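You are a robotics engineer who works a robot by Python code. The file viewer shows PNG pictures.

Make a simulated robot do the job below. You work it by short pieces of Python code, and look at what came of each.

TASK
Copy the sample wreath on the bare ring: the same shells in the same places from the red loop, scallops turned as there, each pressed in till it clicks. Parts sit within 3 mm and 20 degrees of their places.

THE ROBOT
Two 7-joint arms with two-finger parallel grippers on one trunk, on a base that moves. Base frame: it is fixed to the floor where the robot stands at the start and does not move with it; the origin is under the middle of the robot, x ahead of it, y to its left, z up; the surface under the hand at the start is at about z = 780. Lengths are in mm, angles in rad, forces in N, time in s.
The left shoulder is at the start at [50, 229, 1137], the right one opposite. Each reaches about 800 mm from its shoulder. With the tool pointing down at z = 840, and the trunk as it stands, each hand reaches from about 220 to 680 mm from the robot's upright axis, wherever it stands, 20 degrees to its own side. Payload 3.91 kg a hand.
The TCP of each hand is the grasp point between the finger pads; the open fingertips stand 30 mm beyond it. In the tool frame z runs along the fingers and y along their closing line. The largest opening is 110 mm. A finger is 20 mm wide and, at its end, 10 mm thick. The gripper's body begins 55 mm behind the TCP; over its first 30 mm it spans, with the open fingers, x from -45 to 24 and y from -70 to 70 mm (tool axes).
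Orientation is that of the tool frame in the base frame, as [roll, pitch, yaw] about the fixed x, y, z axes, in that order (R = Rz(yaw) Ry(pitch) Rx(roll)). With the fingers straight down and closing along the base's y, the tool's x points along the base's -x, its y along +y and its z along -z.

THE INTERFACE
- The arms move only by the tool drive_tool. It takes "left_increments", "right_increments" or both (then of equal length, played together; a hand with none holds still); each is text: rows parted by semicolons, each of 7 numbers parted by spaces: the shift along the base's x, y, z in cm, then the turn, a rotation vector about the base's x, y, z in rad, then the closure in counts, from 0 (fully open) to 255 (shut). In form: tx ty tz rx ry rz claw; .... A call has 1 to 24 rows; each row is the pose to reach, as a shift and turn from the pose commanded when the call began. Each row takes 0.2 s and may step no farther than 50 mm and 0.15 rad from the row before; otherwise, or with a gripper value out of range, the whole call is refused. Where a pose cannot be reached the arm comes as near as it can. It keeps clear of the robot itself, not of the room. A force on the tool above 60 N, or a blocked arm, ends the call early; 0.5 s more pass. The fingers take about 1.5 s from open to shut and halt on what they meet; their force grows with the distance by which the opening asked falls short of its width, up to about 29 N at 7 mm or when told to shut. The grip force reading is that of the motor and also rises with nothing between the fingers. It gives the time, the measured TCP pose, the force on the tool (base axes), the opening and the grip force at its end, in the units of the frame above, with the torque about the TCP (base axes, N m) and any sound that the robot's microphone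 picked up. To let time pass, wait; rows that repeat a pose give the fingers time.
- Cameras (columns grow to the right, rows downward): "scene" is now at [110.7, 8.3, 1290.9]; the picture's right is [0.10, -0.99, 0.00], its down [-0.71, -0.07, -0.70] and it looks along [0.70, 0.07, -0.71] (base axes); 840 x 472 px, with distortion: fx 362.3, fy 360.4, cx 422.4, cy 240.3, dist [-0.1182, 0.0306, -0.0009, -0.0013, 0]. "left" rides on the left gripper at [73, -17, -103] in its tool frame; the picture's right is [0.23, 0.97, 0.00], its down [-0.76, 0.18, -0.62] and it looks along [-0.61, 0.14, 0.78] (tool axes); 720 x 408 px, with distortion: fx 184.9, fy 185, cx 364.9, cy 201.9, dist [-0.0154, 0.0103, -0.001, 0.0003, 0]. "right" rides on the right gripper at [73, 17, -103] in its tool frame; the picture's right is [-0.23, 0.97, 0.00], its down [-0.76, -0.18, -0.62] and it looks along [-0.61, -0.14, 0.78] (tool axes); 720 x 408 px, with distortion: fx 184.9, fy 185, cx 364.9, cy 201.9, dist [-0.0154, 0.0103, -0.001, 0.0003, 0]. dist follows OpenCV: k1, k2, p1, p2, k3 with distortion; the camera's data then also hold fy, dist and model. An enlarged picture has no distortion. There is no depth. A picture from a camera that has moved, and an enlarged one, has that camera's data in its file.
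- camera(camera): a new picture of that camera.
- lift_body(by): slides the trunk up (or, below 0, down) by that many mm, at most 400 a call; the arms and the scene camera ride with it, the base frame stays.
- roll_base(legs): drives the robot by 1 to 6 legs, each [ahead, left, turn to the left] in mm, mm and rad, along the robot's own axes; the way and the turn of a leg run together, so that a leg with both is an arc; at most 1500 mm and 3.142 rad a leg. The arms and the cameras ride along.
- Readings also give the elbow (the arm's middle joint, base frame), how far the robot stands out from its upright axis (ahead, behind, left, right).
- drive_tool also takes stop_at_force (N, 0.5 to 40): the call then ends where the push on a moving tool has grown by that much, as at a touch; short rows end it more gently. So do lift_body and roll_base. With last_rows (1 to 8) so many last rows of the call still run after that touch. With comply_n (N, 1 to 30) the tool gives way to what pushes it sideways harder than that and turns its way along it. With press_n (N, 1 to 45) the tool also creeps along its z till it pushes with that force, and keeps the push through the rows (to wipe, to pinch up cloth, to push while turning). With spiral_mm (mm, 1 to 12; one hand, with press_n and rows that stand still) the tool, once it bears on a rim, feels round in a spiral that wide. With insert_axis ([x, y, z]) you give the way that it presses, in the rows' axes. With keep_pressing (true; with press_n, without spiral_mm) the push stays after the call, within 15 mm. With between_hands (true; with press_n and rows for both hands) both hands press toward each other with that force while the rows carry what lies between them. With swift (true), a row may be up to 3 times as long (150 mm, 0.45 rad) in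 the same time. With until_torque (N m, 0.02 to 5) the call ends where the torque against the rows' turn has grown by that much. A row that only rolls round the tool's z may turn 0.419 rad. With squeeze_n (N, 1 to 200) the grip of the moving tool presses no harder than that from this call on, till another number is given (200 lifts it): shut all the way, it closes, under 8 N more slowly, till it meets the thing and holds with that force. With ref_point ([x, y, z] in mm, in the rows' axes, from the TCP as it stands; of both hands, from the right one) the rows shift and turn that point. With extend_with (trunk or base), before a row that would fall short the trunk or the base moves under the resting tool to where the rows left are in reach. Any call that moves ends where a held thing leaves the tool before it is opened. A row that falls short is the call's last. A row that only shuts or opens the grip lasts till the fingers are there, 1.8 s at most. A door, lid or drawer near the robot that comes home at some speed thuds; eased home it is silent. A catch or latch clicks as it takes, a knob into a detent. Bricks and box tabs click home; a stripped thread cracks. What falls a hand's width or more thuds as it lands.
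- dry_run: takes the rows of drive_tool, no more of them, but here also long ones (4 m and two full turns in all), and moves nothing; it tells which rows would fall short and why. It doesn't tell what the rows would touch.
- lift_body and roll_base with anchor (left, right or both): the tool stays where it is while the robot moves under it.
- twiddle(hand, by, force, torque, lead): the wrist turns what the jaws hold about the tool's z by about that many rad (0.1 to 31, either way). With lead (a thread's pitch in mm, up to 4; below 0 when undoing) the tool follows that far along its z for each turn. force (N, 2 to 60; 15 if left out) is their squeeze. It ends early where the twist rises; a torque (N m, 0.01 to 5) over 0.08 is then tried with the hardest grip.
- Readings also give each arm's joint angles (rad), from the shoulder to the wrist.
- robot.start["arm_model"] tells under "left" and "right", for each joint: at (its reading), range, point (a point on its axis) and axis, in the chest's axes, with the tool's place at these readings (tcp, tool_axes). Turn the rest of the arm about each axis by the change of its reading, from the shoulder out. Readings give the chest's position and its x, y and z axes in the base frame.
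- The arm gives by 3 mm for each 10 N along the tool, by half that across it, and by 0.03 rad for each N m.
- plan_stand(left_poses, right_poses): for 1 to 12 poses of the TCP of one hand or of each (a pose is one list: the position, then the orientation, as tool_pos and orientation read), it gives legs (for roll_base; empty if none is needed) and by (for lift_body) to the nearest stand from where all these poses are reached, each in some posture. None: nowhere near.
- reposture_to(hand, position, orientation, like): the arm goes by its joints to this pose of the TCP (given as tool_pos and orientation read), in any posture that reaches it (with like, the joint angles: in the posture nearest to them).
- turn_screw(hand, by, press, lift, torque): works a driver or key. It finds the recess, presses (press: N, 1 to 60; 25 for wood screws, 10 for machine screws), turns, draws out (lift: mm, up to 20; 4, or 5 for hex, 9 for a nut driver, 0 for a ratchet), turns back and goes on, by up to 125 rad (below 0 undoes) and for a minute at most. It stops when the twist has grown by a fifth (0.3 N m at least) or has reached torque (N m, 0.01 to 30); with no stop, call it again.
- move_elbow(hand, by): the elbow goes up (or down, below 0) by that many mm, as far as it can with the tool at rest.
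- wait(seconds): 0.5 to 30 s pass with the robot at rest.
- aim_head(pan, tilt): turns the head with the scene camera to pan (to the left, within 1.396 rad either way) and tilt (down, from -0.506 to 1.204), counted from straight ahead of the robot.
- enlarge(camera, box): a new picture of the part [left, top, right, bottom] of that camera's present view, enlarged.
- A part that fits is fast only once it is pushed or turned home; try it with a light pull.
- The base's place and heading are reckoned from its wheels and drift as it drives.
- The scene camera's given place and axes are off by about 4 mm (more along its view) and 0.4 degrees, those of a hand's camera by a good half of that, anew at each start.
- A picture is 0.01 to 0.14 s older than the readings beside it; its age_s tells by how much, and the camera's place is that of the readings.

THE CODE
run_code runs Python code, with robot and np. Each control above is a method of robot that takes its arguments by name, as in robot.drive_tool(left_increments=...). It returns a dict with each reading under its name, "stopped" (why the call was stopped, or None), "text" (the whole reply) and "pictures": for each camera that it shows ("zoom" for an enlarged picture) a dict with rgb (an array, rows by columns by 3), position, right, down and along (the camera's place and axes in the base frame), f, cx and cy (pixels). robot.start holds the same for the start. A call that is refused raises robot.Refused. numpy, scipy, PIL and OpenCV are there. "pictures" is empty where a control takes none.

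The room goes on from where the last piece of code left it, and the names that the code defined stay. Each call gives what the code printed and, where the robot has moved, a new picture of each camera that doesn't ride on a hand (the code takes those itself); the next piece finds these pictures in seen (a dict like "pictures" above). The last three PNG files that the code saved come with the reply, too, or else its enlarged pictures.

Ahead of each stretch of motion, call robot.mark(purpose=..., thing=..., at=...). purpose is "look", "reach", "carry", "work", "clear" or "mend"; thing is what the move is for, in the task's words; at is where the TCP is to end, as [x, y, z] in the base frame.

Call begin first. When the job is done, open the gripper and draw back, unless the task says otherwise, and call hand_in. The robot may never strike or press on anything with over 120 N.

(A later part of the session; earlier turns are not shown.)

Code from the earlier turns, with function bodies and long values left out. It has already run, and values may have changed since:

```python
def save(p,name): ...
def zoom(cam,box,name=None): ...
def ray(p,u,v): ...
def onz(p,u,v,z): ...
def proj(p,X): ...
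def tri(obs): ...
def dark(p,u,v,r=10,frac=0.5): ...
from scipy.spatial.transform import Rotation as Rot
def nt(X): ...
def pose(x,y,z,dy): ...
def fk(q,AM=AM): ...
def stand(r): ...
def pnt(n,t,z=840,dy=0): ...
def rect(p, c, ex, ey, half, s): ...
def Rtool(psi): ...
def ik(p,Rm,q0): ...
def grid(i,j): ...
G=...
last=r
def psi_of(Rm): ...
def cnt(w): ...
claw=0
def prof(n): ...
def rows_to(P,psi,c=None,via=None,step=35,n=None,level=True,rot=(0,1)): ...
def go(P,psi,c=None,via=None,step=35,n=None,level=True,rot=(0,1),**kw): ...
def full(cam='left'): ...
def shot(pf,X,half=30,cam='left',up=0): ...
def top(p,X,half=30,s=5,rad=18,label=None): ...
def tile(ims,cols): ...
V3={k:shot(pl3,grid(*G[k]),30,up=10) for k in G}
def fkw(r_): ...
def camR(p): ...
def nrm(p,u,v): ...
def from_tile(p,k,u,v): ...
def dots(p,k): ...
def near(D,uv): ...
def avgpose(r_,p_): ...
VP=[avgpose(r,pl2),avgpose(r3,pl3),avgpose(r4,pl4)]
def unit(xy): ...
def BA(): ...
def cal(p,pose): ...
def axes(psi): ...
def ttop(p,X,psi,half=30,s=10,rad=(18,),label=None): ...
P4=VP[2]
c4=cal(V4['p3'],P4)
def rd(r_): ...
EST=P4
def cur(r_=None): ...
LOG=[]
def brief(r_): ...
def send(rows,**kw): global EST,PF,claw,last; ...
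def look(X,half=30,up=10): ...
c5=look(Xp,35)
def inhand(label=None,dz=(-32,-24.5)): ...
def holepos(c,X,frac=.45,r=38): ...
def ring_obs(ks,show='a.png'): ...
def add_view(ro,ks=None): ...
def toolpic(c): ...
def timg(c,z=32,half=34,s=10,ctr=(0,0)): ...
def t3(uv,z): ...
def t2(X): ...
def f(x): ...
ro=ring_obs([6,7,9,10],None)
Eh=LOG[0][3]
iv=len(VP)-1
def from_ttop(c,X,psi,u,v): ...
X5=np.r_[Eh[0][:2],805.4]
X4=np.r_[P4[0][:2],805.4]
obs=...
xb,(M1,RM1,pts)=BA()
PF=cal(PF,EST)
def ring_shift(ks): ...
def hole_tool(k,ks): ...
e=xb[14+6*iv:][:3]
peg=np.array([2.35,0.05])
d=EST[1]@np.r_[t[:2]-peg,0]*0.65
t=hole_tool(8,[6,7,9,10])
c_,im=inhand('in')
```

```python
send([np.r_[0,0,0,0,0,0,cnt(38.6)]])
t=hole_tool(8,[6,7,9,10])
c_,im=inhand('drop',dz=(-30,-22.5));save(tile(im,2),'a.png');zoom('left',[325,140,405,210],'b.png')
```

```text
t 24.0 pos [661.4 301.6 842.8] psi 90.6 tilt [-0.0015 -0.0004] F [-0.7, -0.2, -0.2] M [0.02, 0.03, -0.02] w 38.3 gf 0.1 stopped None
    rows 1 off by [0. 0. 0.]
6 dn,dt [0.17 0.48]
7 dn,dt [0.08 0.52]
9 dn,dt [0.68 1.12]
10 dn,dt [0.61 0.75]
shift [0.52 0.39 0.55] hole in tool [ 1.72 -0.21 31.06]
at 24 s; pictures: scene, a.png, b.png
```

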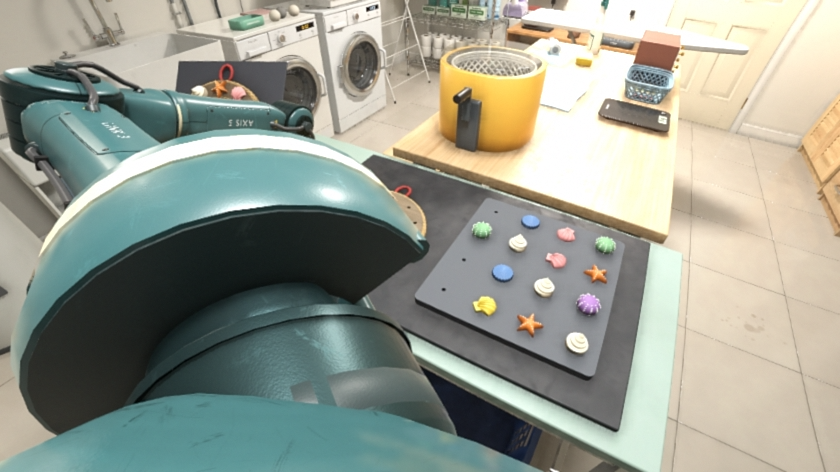

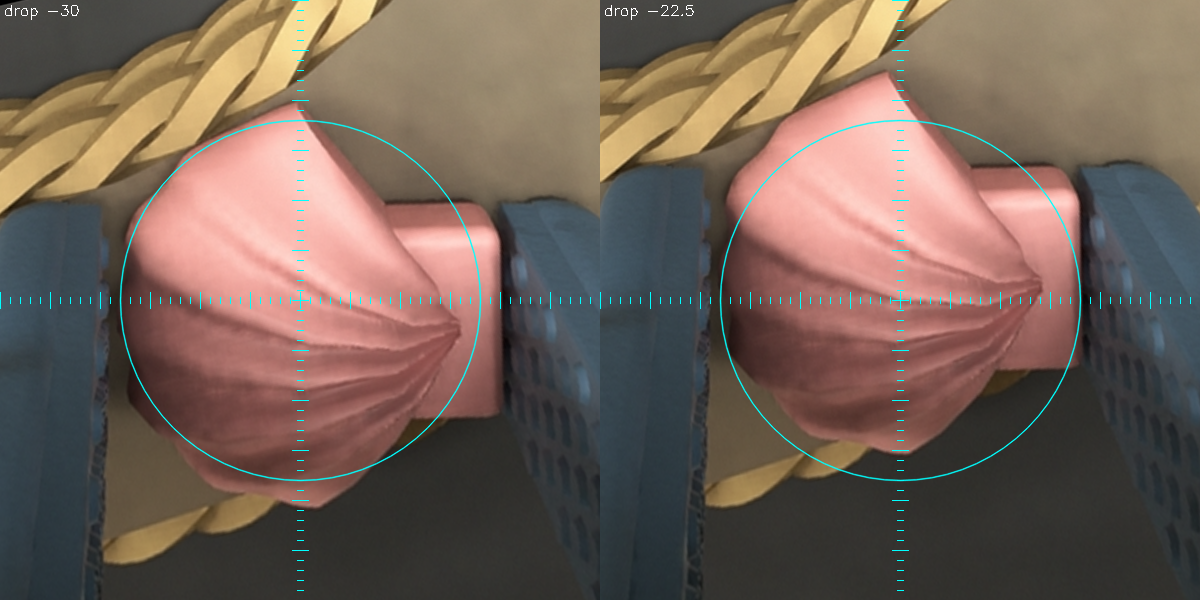

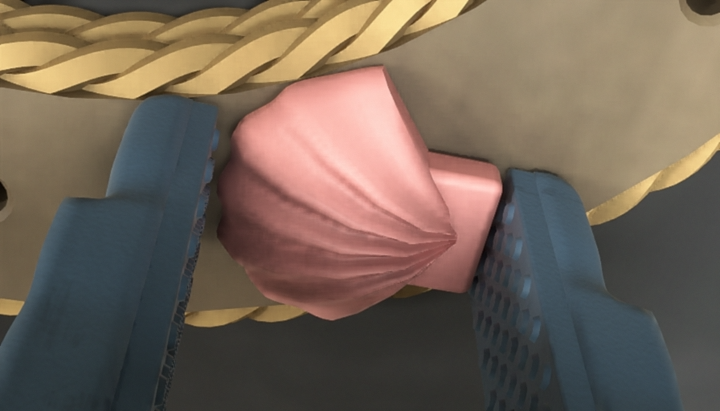

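```python
d=EST[1]@np.array([0.5,0.,0]);d[2]=2.6
send([np.r_[d*.5,0,0,0,claw],np.r_[d,0,0,0,claw],np.r_[d,0,0,0,claw],np.r_[d,0,0,0,255]])
t=hole_tool(8,[6,7,9,10]);c_,im1=inhand('regrip')
robot.mark(purpose="work",thing="pink scallop",at=[float(x) for x in pts['r8']+[0,0,32]])
send([np.r_[0,0,0,0,0,0,255]]*4,press_n=16)
t=hole_tool(8,[6,7,9,10]);c_,im2=inhand('pressed');save(tile(im1+im2,2),'a.png')
```

```text
t 25.2 pos [660.2 301.8 844. ] psi 90.5 tilt [-0.0008 -0.0011] F [-0.2, -0.9, -0.7] M [0.0, 0.01, -0.01] w 35.4 gf 29.2 stopped None
    rows 4 off by [-1.1  0.7 -1.4]
6 dn,dt [0.08 0.8 ]
7 dn,dt [-0.05  0.48]
9 dn,dt [0.02 0.88]
10 dn,dt [-0.29  0.57]
shift [ 0.14  0.71 -0.14] hole in tool [ 1.34 -0.96 32.98]
t 26.2 pos [660.7 300.3 843.5] psi 90.7 tilt [-0.      0.0025] F [-1.1, 1.0, 16.2] M [0.07, 0.09, 0.09] w 35.4 gf 28.8 stopped None
  > heard: snap
    rows 4 off by [ 0.5 -1.4 -0.5]
6 dn,dt [ 0.19 -0.41]
7 dn,dt [ 0.01 -0.41]
9 dn,dt [0.51 0.23]
10 dn,dt [ 0.42 -0.07]
shift [ 0.17 -0.4   0.45] hole in tool [ 1.27 -0.41 31.87]
at 26 s; pictures: scene, a.png
```

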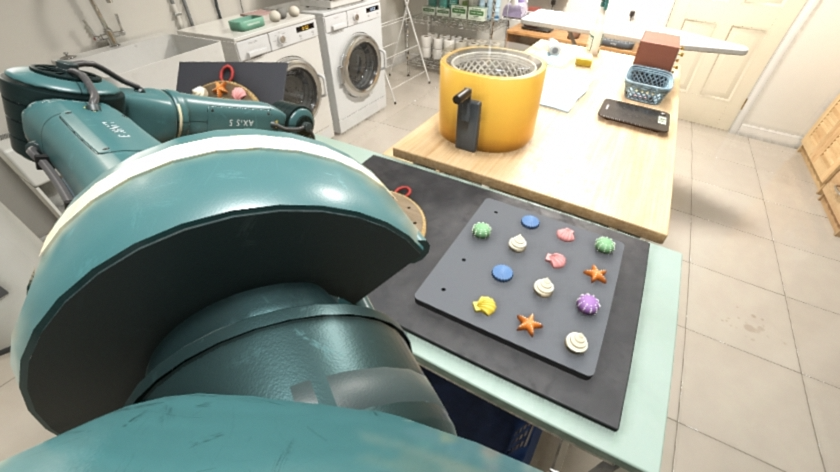

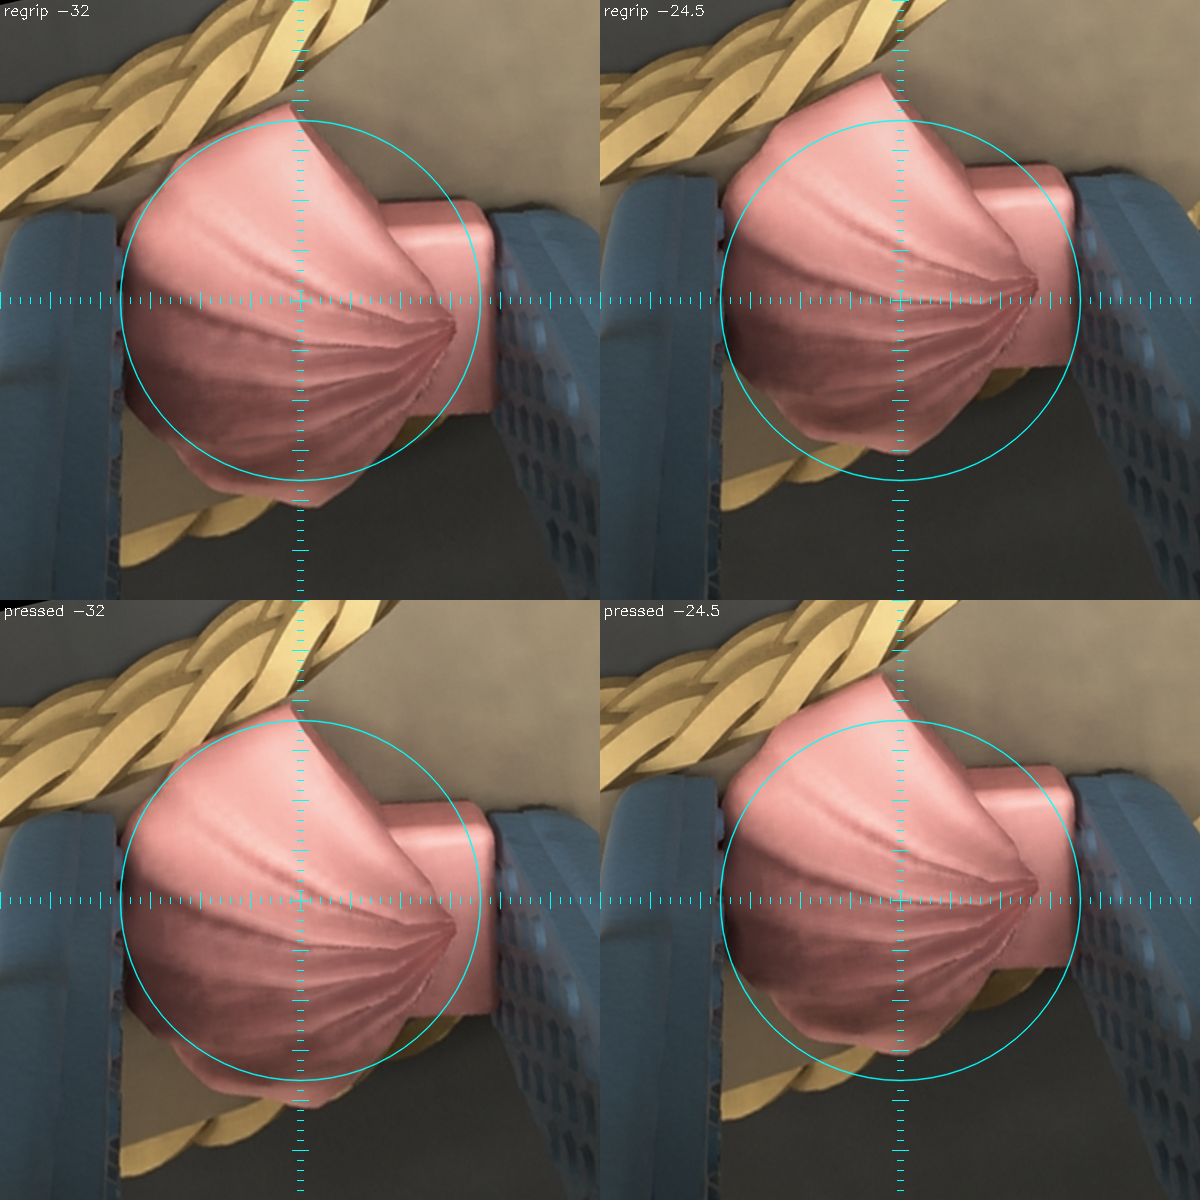

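```python
send([np.r_[0,0,z,0,0,0,255] for z in (1.5,3,4.2,5.2,6.2,7)],stop_at_force=3)
t=hole_tool(8,[6,7,9,10]);c_,im2=inhand('pulled');save(tile(im2,2),'a.png')
```

```text
t 27.6 pos [660.3 300.7 843.2] psi 90.6 tilt [-0.0017  0.0011] F [0.1, -0.2, 0.1] M [0.0, 0.03, 0.02] w 35.4 gf 29.0 stopped None
    rows 6 off by [-0.4  0.4 -7.4]
6 dn,dt [-0.11 -0.19]
7 dn,dt [-0.31 -0.33]
9 dn,dt [-0.07  0.18]
10 dn,dt [-0.25 -0.08]
shift [-0.24 -0.1   0.12] hole in tool [ 1.28 -0.45 31.82]
at 28 s; pictures: scene, a.png
```

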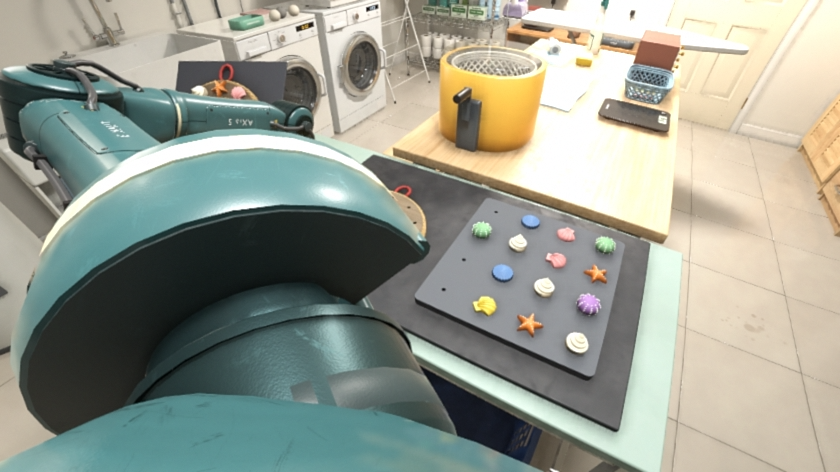

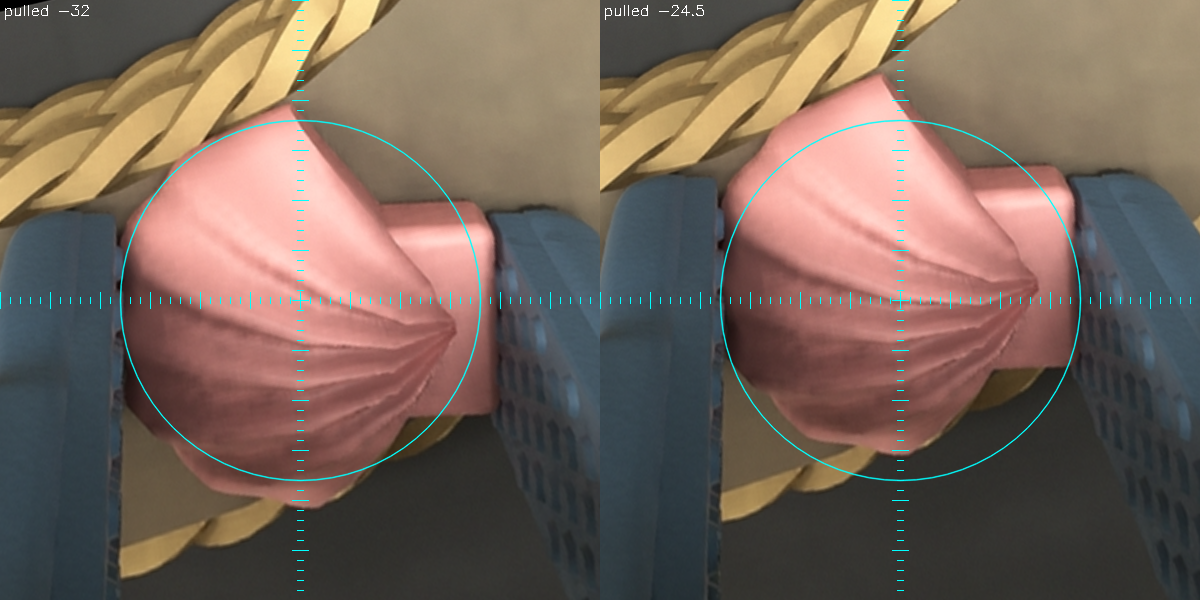

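```python
send([np.r_[0,0,z,0,0,0,255] for z in (1,2,2,2)],stop_at_force=4)
t=hole_tool(8,[6,7,9,10]);c_,im2=inhand('pulled');save(tile(im2,2),'a.png')
```

```text
t 28.6 pos [661.  300.4 844.8] psi 90.5 tilt [-0.0033  0.001 ] F [0.1, -0.5, 0.9] M [0.05, 0.08, 0.02] w 35.4 gf 29.0 stopped None
    rows 4 off by [ 0.7 -0.3 -0.3]
6 dn,dt [-0.13 -0.37]
7 dn,dt [-0.26 -0.01]
9 dn,dt [1.05 1.03]
10 dn,dt [1.28 0.43]
shift [ 0.41 -0.36  1.44] hole in tool [ 1.23 -0.43 32.16]
at 29 s; pictures: scene, a.png
```

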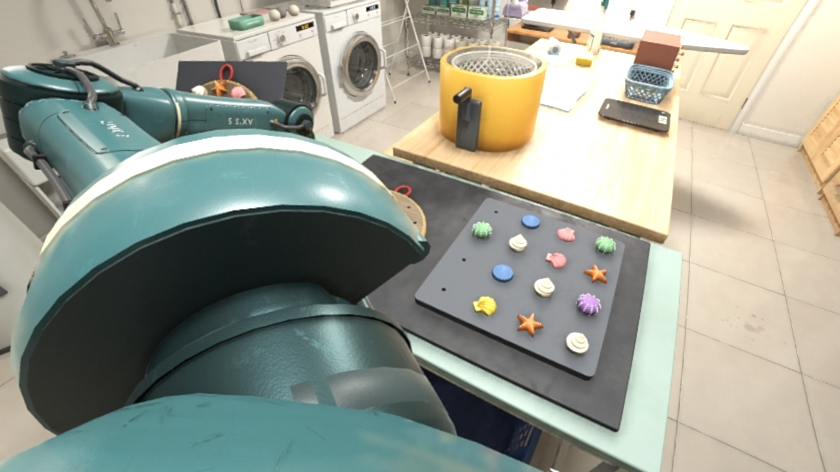

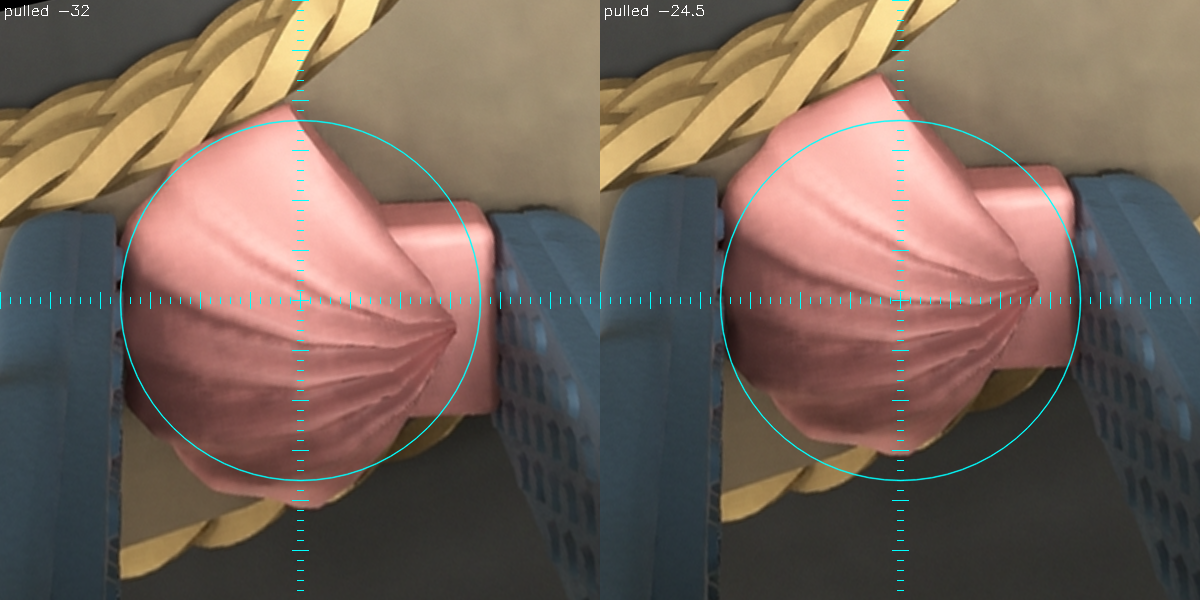

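```python
s2c=np.mean([pts['d%d'%i] for i in (2,3,4,5,7)],0)
ZT=805.6
rowv=(pts['h0']-pts['h1'])/2;colv=(s2c-(pts['h1']-rowv))/2;rowv[2]=colv[2]=0
print(rowv,colv,np.linalg.norm(rowv),np.linalg.norm(colv),np.degrees(np.arctan2(rowv[1],rowv[0])),np.degrees(np.arctan2(colv[1],colv[0])))
H1=np.r_[pts['h1'][:2],ZT]
def grid(i,j): return H1+rowv*(i-1)+colv*j
def vp(i): e=xb[14+6*i:][:6];return VP[i][0]+e[:3],Rot.from_rotvec(e[3:]).as_matrix()@VP[i][1]
ims=[]
for k,h in (('p1',7),('p2',7),('s1',13),('s2',13),('b1',8),('b2',8),('c2',0),('g2',0)):
    ims.append(top(cal(V3[k],vp(1)),grid(*G[k])+[0,0,h],half=25,s=8,label='%s +%d'%(k,h)))
save(tile(ims,4),'a.png')
```

```text
[ 76.66992514 -22.743062     0.        ] [-21.37181463 -72.36213493   0.        ] 79.97202192578412 75.45219037287954 -16.52225391707464 -106.45425654289019
at 29 s; pictures: a.png
```

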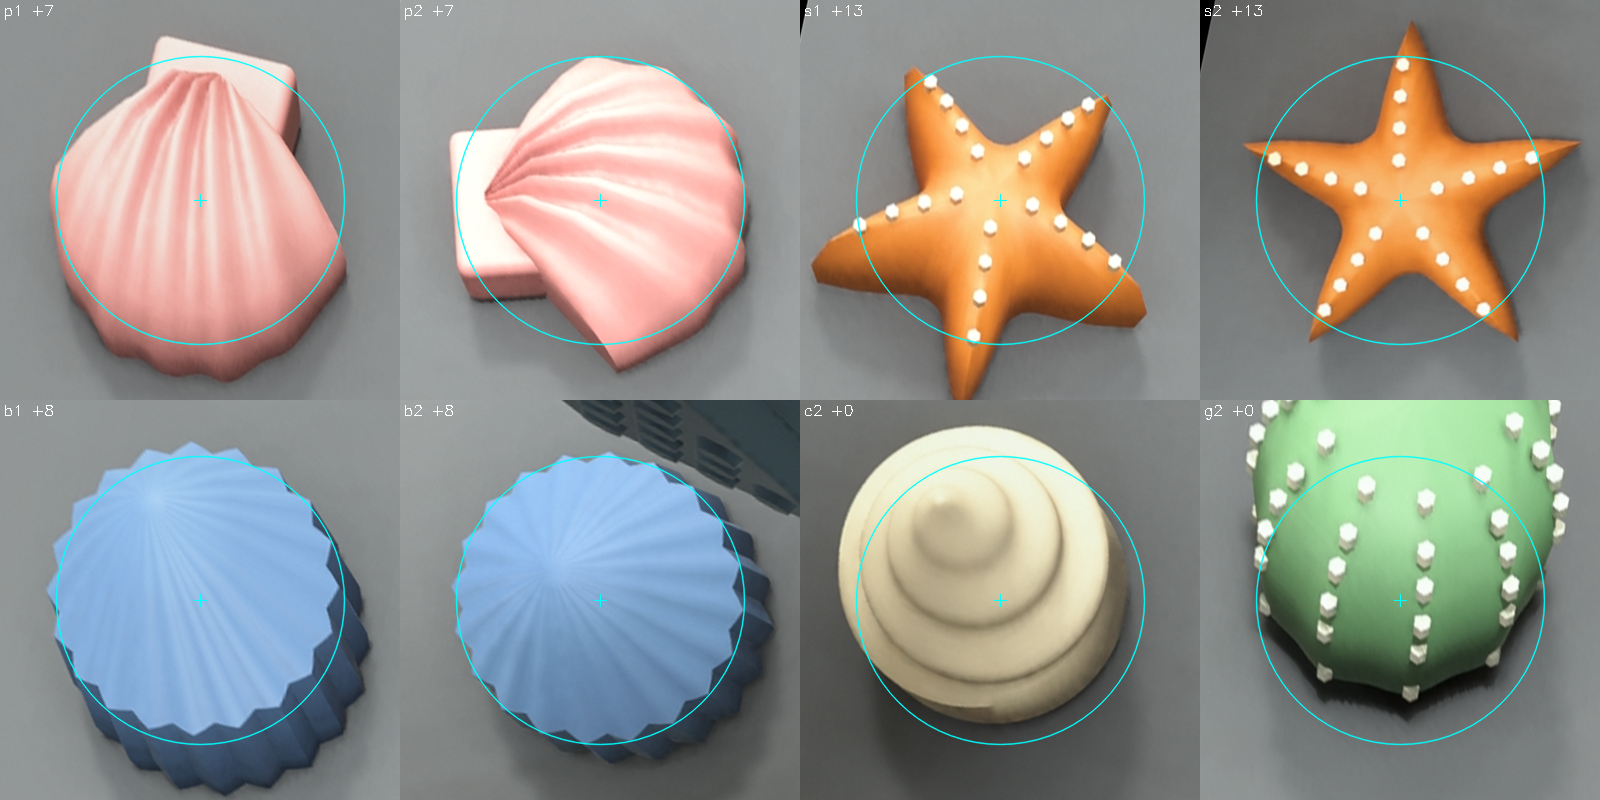

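```python
colv=colv*75.2/np.linalg.norm(colv)
CMD=np.array([660.8,300.7,845.0]);CPSI=90.55
def drive(rows,gain=(.35,.35,.35),**kw):
    global CMD,CPSI
    r_=send(rows,**kw);CMD=CMD+rows[-1][:3];CPSI+=np.degrees(rows[-1][5])
    if r_['stopped']: gain=(1,1,1);CPSI=psi_of(EST[1])
    print('    dev',np.round(EST[0]-CMD,1));CMD=CMD+np.array(gain)*(EST[0]-CMD);return r_
def path(way,psi,c,start=None,c0=None,a=8.,vmax=44.,s_rot=(22,30),psi0=0):
    P=np.array([CMD if start is None else start]+list(way),float)
    for it in range(3):
        q=[P[0]]
        for A,B in zip(P[:-1],P[1:]):
            l=np.linalg.norm(B-A);f=min(.25,(14 if abs((B-A)[2])>.8*l else 30)/max(l,1e-6));q+=[A+f*(B-A),B-f*(B-A)]
        P=np.array(q+[P[-1]])
    S=np.r_[0,np.cumsum(np.linalg.norm(np.diff(P,axis=0),axis=1))]+np.arange(len(P))*1e-9;Lp=S[-1]
    dps=np.radians(psi-CPSI);s0,s1=s_rot[0],Lp-s_rot[1]
    s=np.linspace(0,Lp,4001);sm=(s[1:]+s[:-1])/2
    vm=min(vmax,.146*(s1-s0)/max(abs(dps),1e-6))
    v=np.minimum(vm,np.sqrt(2*a*np.minimum(sm,Lp-sm)));T=np.r_[0,np.cumsum(np.diff(s)/v)]
    n=int(np.ceil(T[-1]));c0=claw if c0 is None else c0;rows=[]
    for i in range(1,n+1):
        si=np.interp(T[-1]*i/n,T,s);p=np.array([np.interp(si,S,P[:,j]) for j in range(3)]);u=np.clip((si-s0)/(s1-s0),0,1)
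        rows.append(np.r_[p-CMD,0,0,dps*u,c0+(c-c0)*min(1,2*u)])
    return rows
def drive_long(rows,**kw):
    while len(rows)>24 or abs(rows[-1][5])>3.1:
        m=len(rows)//2;r_=drive(rows[:m],gain=(0,0,0),**kw)
        if r_['stopped']: return r_
        rows=[np.r_[w[:6]-rows[m-1][:6],w[6]] for w in rows[m:]]
    return drive(rows,**kw)
NAME=dict(p='pink scallop',g='green urchin',b='blue limpet',c='cream spiral shell',s='orange starfish')
ZG=32.2;held='p3'
def fl(v): return [round(float(x),1) for x in v]
def release(w=46,down=1.8,zup=880):
    robot.mark(purpose="clear",thing=NAME[held[0]],at=fl([CMD[0],CMD[1],zup]))
    return drive([np.r_[0,0,-down,0,0,0,255],np.r_[0,0,-down,0,0,0,cnt(w)]],gain=(.2,.2,.5))
def reach(k,psi,w=52,off=(0,0),zg=None):
    global held
    ex,ey=axes(psi);X=grid(*G[k])+[0,0,zg or ZG]+off[0]*ex+off[1]*ey;held=k
    robot.mark(purpose="reach",thing=NAME[k[0]],at=fl(X))
    return drive_long(path([np.r_[CMD[:2],895],np.r_[X[:2],895],X],psi,cnt(w)))
release()
reach('p2',3.1)
c_,im=inhand('at p2');save(tile(im,2),'a.png');save(PF,'b.png')
```

```text
t 29.3 pos [661.3 300.7 843.4] psi 90.5 tilt [ 0.0013 -0.0001] F [0.3, 0.6, 0.4] M [0.03, -0.03, 0.02] w 46.4 gf 0.1 stopped None
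    rows 2 off by [0.3 0.3 0.4]
    dev [0.5 0.  0.2]
t 33.4 pos [ 669.4 -173.5  840.7] psi 2.9 tilt [-0.0019  0.0028] F [0.9, -0.5, -0.2] M [0.01, 0.0, 0.03] w 52.7 gf 0.0 stopped None
    rows 18 off by [ 1.4 -0.5  2.7]
    dev [ 1.9 -0.5  2.9]
at 33 s; pictures: scene, a.png, b.png
```

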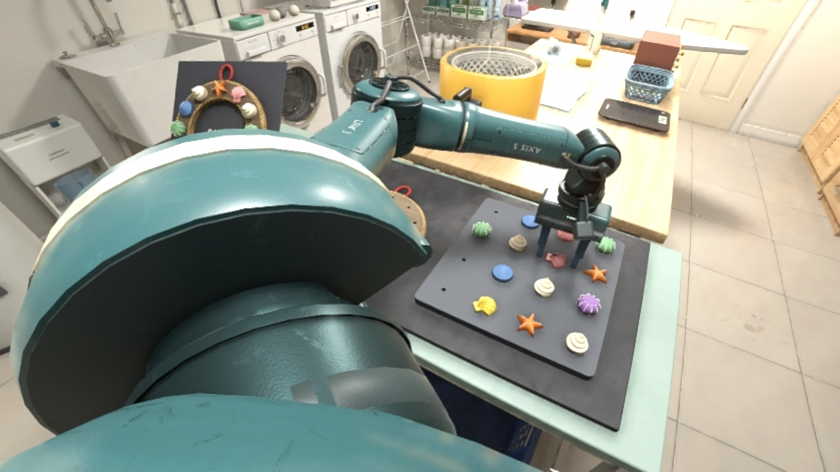

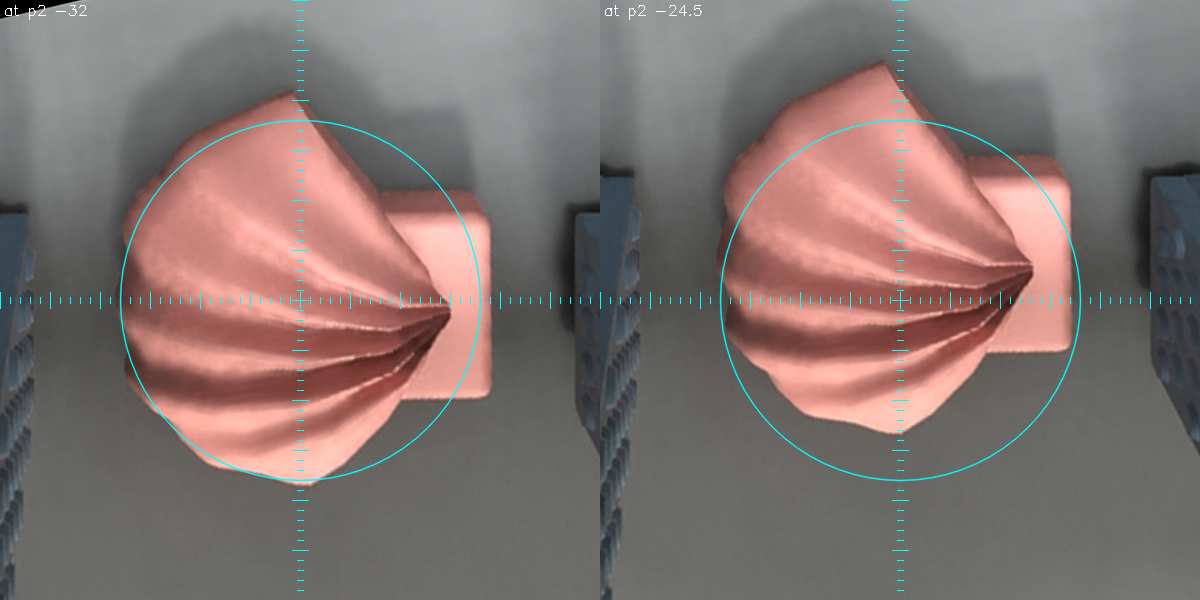

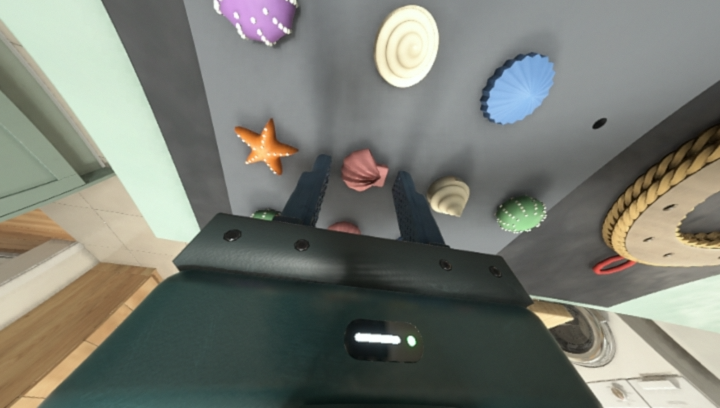

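```python
def grasp(d=(0,0,0),wmid=44,**kw):
    d=np.array(d,float)
    return drive([np.r_[d*.8,0,0,0,(claw+cnt(wmid))/2],np.r_[d,0,0,0,cnt(wmid)],np.r_[d,0,0,0,255]],**kw)
d=(grid(*G['p2'])+[0,0,ZG]-EST[0])*0.8
grasp(d)
cg,img=inhand('grip');save(tile(img,2),'a.png')
```

```text
t 34.6 pos [ 666.4 -173.6  836.9] psi 2.9 tilt [ 0.0005 -0.0001] F [0.0, -0.5, 1.5] M [0.01, -0.02, 0.02] w 35.3 gf 28.9 stopped None
    rows 3 off by [-1.5 -0.5 -1.5]
    dev [-0.3 -0.8  0.4]
at 35 s; pictures: scene, a.png
```

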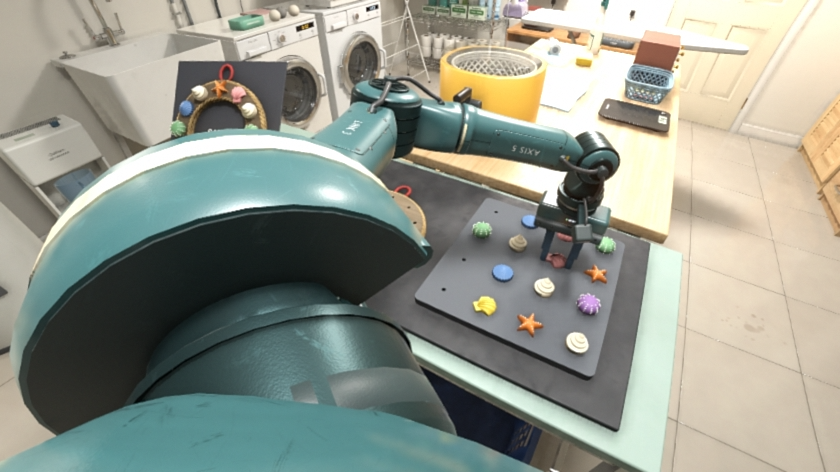

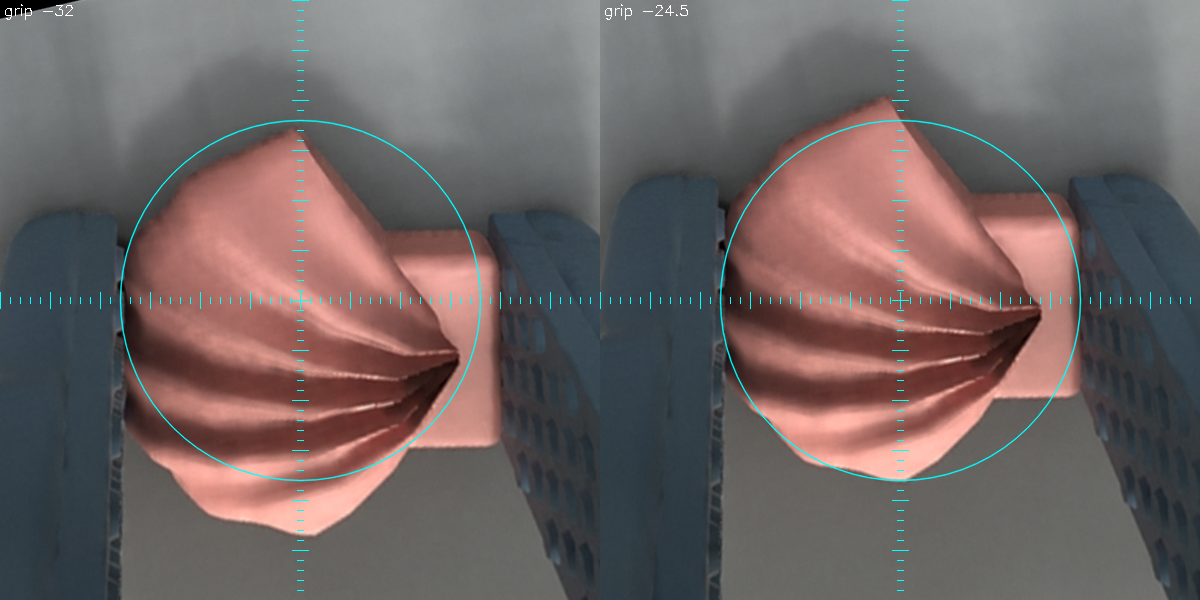

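```python
RS=np.zeros(3)   # shift of the ring since its fit
def carry(k,psi,peg,zh=899,**kw):
    global HK,PEG
    HK=k;PEG=np.array(peg,float);ex,ey=axes(psi);X=pts['r%d'%k]+RS-PEG[0]*ex-PEG[1]*ey
    robot.mark(purpose="carry",thing=NAME[held[0]],at=fl(np.r_[X[:2],844]))
    return drive_long(path([np.r_[CMD[:2],zh],np.r_[X[:2],zh]],psi,255,a=7,vmax=40,s_rot=(25,2)),**kw)
def hover_check(free):
    global ro
    ro=ring_obs(free,'b.png');c_,im=inhand('hover');save(tile([img[0],im[0]],2),'a.png')
carry(1,90.2,(-1.1,0))
free=[0,1,2,3,4,5,6,7,9,10,11]
hover_check(free);save(PF,'c.png')
```

```text
t 38.1 pos [752.4 130.2 899.4] psi 90.0 tilt [-0.0038  0.0015] F [-0.2, 0.9, 0.0] M [-0.04, -0.01, 0.01] w 35.3 gf 29.1 stopped None
    rows 16 off by [-0.1  1.7  0.2]
    dev [-0.3  1.1  0.4]
0 dn,dt [ 0.84 -2.69]
1 dn,dt [0.59 0.8 ]
2 dn,dt [0.63 0.61]
3 dn,dt [0.63 0.56]
4 dn,dt [0.74 0.46]
5 dn,dt [0.8 0.2]
6 dn,dt [ 0.83 -0.06]
7 dn,dt [ 0.76 -0.22]
9 dn,dt [ 0.69 -5.93]
10 dn,dt [ 0.44 -2.06]
11 dn,dt [0.4 0.4]
at 38 s; pictures: scene, b.png, a.png, c.png
```

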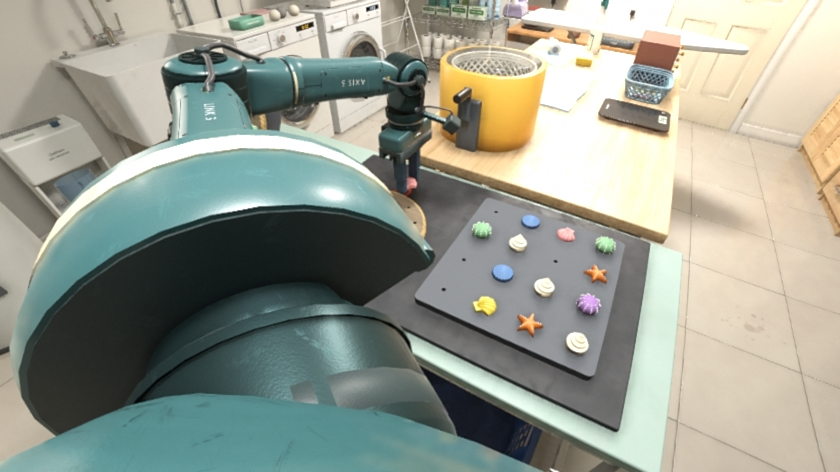

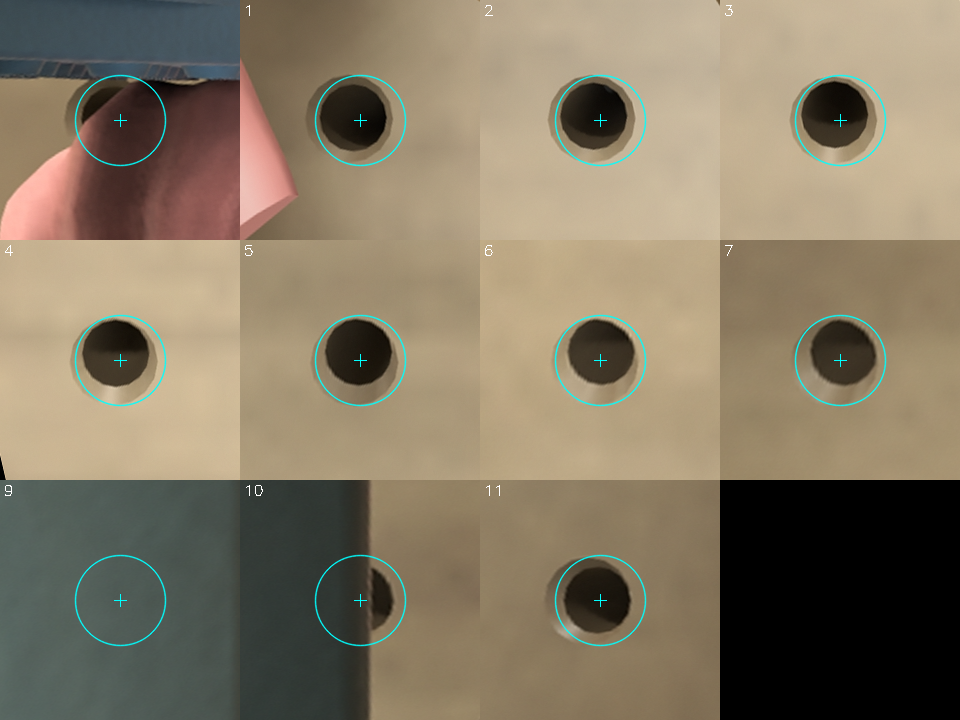

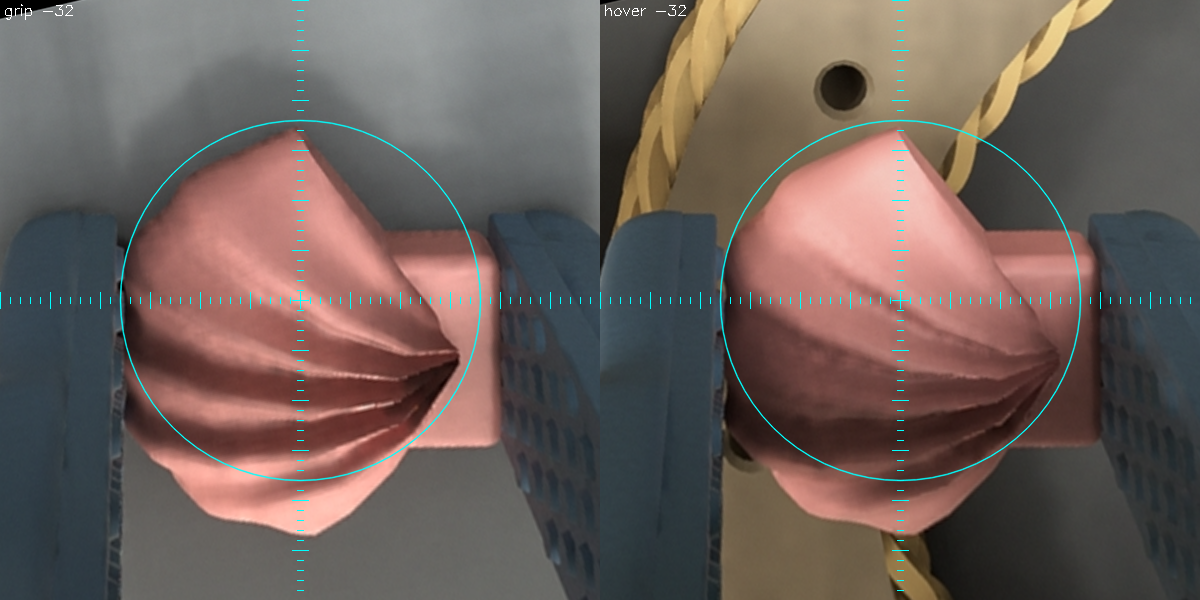

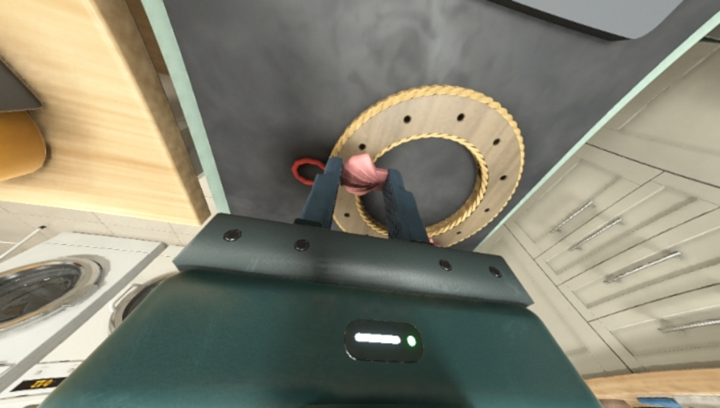

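```python
def insert(Y=None,zend=845.0,F=4):
    Y=ro[HK][1] if Y is None else Y
    ex,ey=axes(CPSI);tg=Y-PEG[0]*ex-PEG[1]*ey;d=(tg-CMD)[:2];z0=CMD[2]
    zs_=list(np.linspace(z0,858,max(2,int(np.ceil((z0-858)/5))+1))[1:])+list(np.linspace(858,zend,6)[1:])
    rows=[np.r_[d*min(1,(i+1)/4),z-z0,0,0,0,255] for i,z in enumerate(zs_)]
    r_=drive(rows,stop_at_force=F,gain=(.2,.2,.3));print('    to target',np.round((EST[0]-tg)[:2],1));return r_
insert()
t=hole_tool(1,[2,3,4]);c_,im=inhand('in');save(tile([img[0],im[0]],2),'a.png')
```

```text
t 41.4 pos [752.  130.1 844.5] psi 89.9 tilt [-0.0033  0.0012] F [0.2, 0.1, -0.2] M [-0.01, -0.04, -0.02] w 35.3 gf 29.2 stopped None
    rows 14 off by [-1.2 -0.4 -0.7]
    dev [-1.4  0.4 -0.5]
    to target [-1.4  0.4]
2 dn,dt [-0.04  0.23]
3 dn,dt [0.23 0.21]
4 dn,dt [ 0.54 -0.02]
shift [-0.1   0.31 -0.54] hole in tool [-0.6  -0.81 33.88]
at 41 s; pictures: scene, a.png
```

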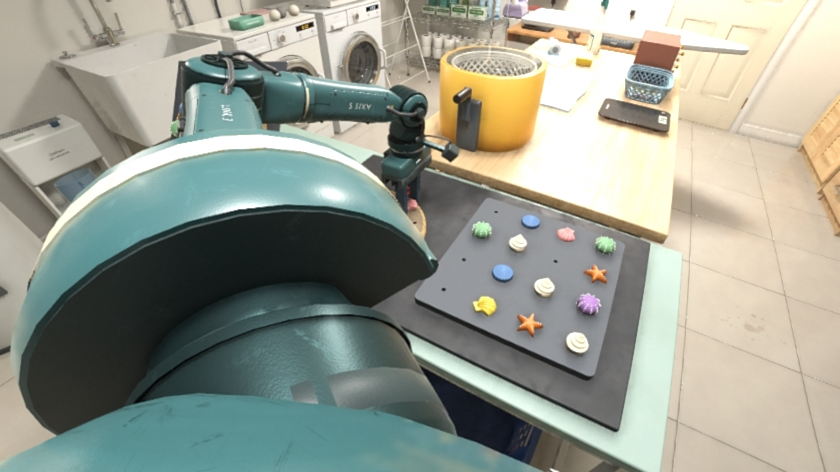

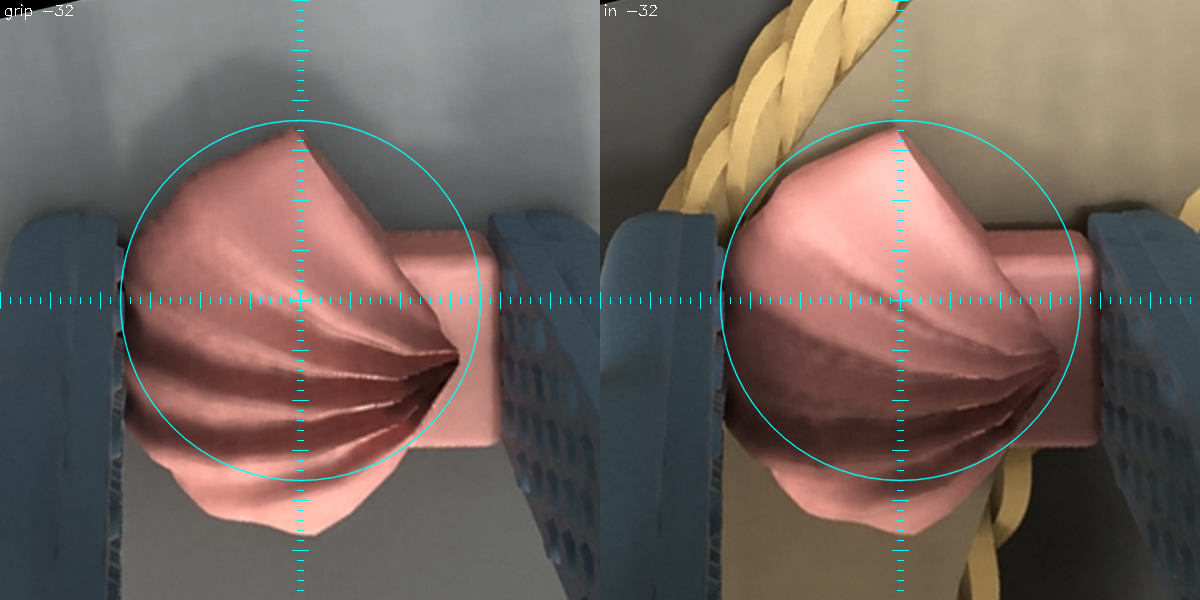

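```python
def press(N=16,n=4):
    global CMD,cp,Ep
    robot.mark(purpose="work",thing=NAME[held[0]],at=fl([EST[0][0],EST[0][1],843]))
    r_=send([np.r_[0,0,0,0,0,0,255]]*n,press_n=N)
    CMD[2]=EST[0][2]-r_['left_wrist_force'][2]*0.42
    cp,_=inhand('pressed');Ep=EST
    return 'heard' in r_['text']
def pull(up=8.5):
    global CMD
    r_=send([np.r_[0,0,up*f,0,0,0,255] for f in (.4,.75,1)])
    CMD[2]=EST[0][2]-r_['left_wrist_force'][2]*0.2
    cq,_=inhand('pulled');a=timg(cp,half=45,s=6);b=timg(cq,half=45,s=6)
    save(np.hstack([a,b,np.clip(np.abs(a.astype(int)-b)*3,0,255).astype(np.uint8)]),'a.png');print('rose',np.round(EST[0]-Ep[0],1))
if press(): pull()
zoom('scene',[385,170,445,235],'b.png')
```

```text
t 42.3 pos [752.8 129.9 841.2] psi 90.0 tilt [-0.0022  0.0023] F [-0.9, 1.5, 16.7] M [0.08, 0.16, -0.03] w 35.3 gf 28.9 stopped None
  > heard: snap
    rows 4 off by [ 0.7 -0.1 -3.4]
t 43.3 pos [752.9 129.9 841.4] psi 89.9 tilt [-0.0038  0.0015] F [1.2, -1.2, -0.8] M [-0.01, 0.02, 0.03] w 35.3 gf 28.8 stopped None
    rows 3 off by [ 0.1 -0.1 -8.2]
rose [ 0.1 -0.1  0.3]
at 43 s; pictures: scene, a.png, b.png
```

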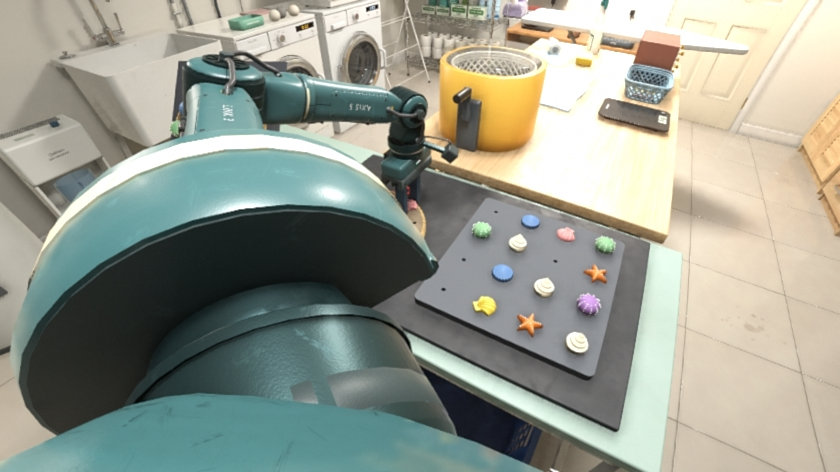

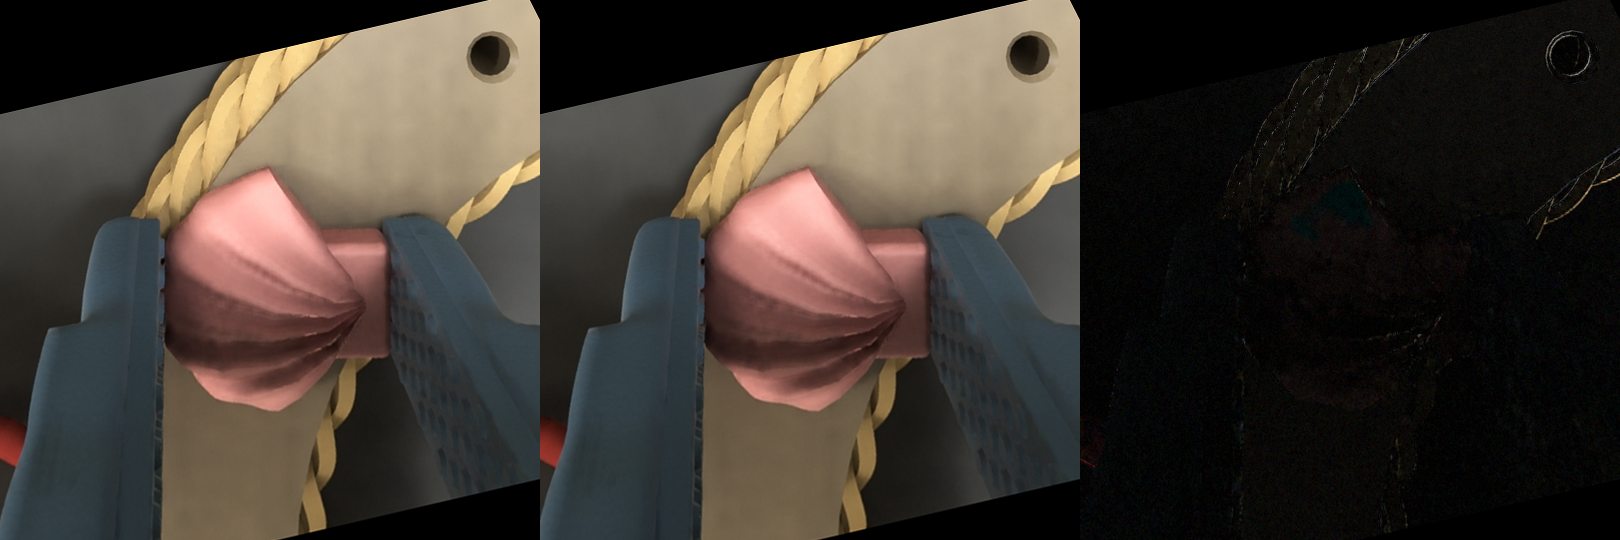

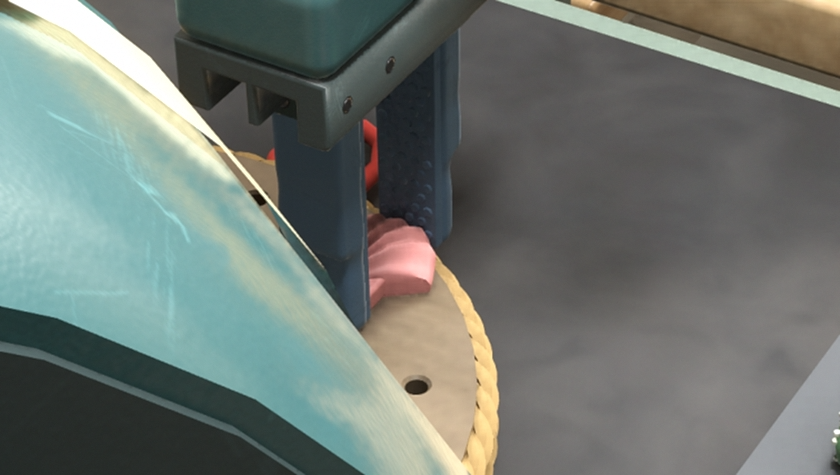

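```python
release(down=0.0)
reach('p1',77.9)
c_,im=inhand('at p1');save(tile(im,2),'a.png');print(EST[1].T@(grid(*G['p1'])-EST[0]));print(last['left_joint angles'],last['chest position'])
```

```text
t 44.0 pos [753.1 130.3 841.8] psi 90.0 tilt [-0.0041  0.001 ] F [-0.2, -0.2, 0.2] M [0.01, 0.01, 0.02] w 46.1 gf 0.0 stopped None
    rows 2 off by [0.2 0.5 0.3]
    dev [-0.1  0.6  0.2]
t 47.5 pos [ 743.4 -197.3  840.6] psi 77.8 tilt [-0.0032  0.0027] F [0.7, -0.1, 0.1] M [-0.02, 0.0, 0.0] w 52.1 gf 0.1 stopped None
    rows 15 off by [-0.7 -2.1  2.7]
    dev [-0.7 -1.6  2.8]
[-1.72437141 -0.01849208 35.02083395]
[1.293, 0.785, -1.419, 0.984, -1.707, 1.428, -1.037] [68.4, -37.3, 1138.4]
at 47 s; pictures: scene, a.png
```

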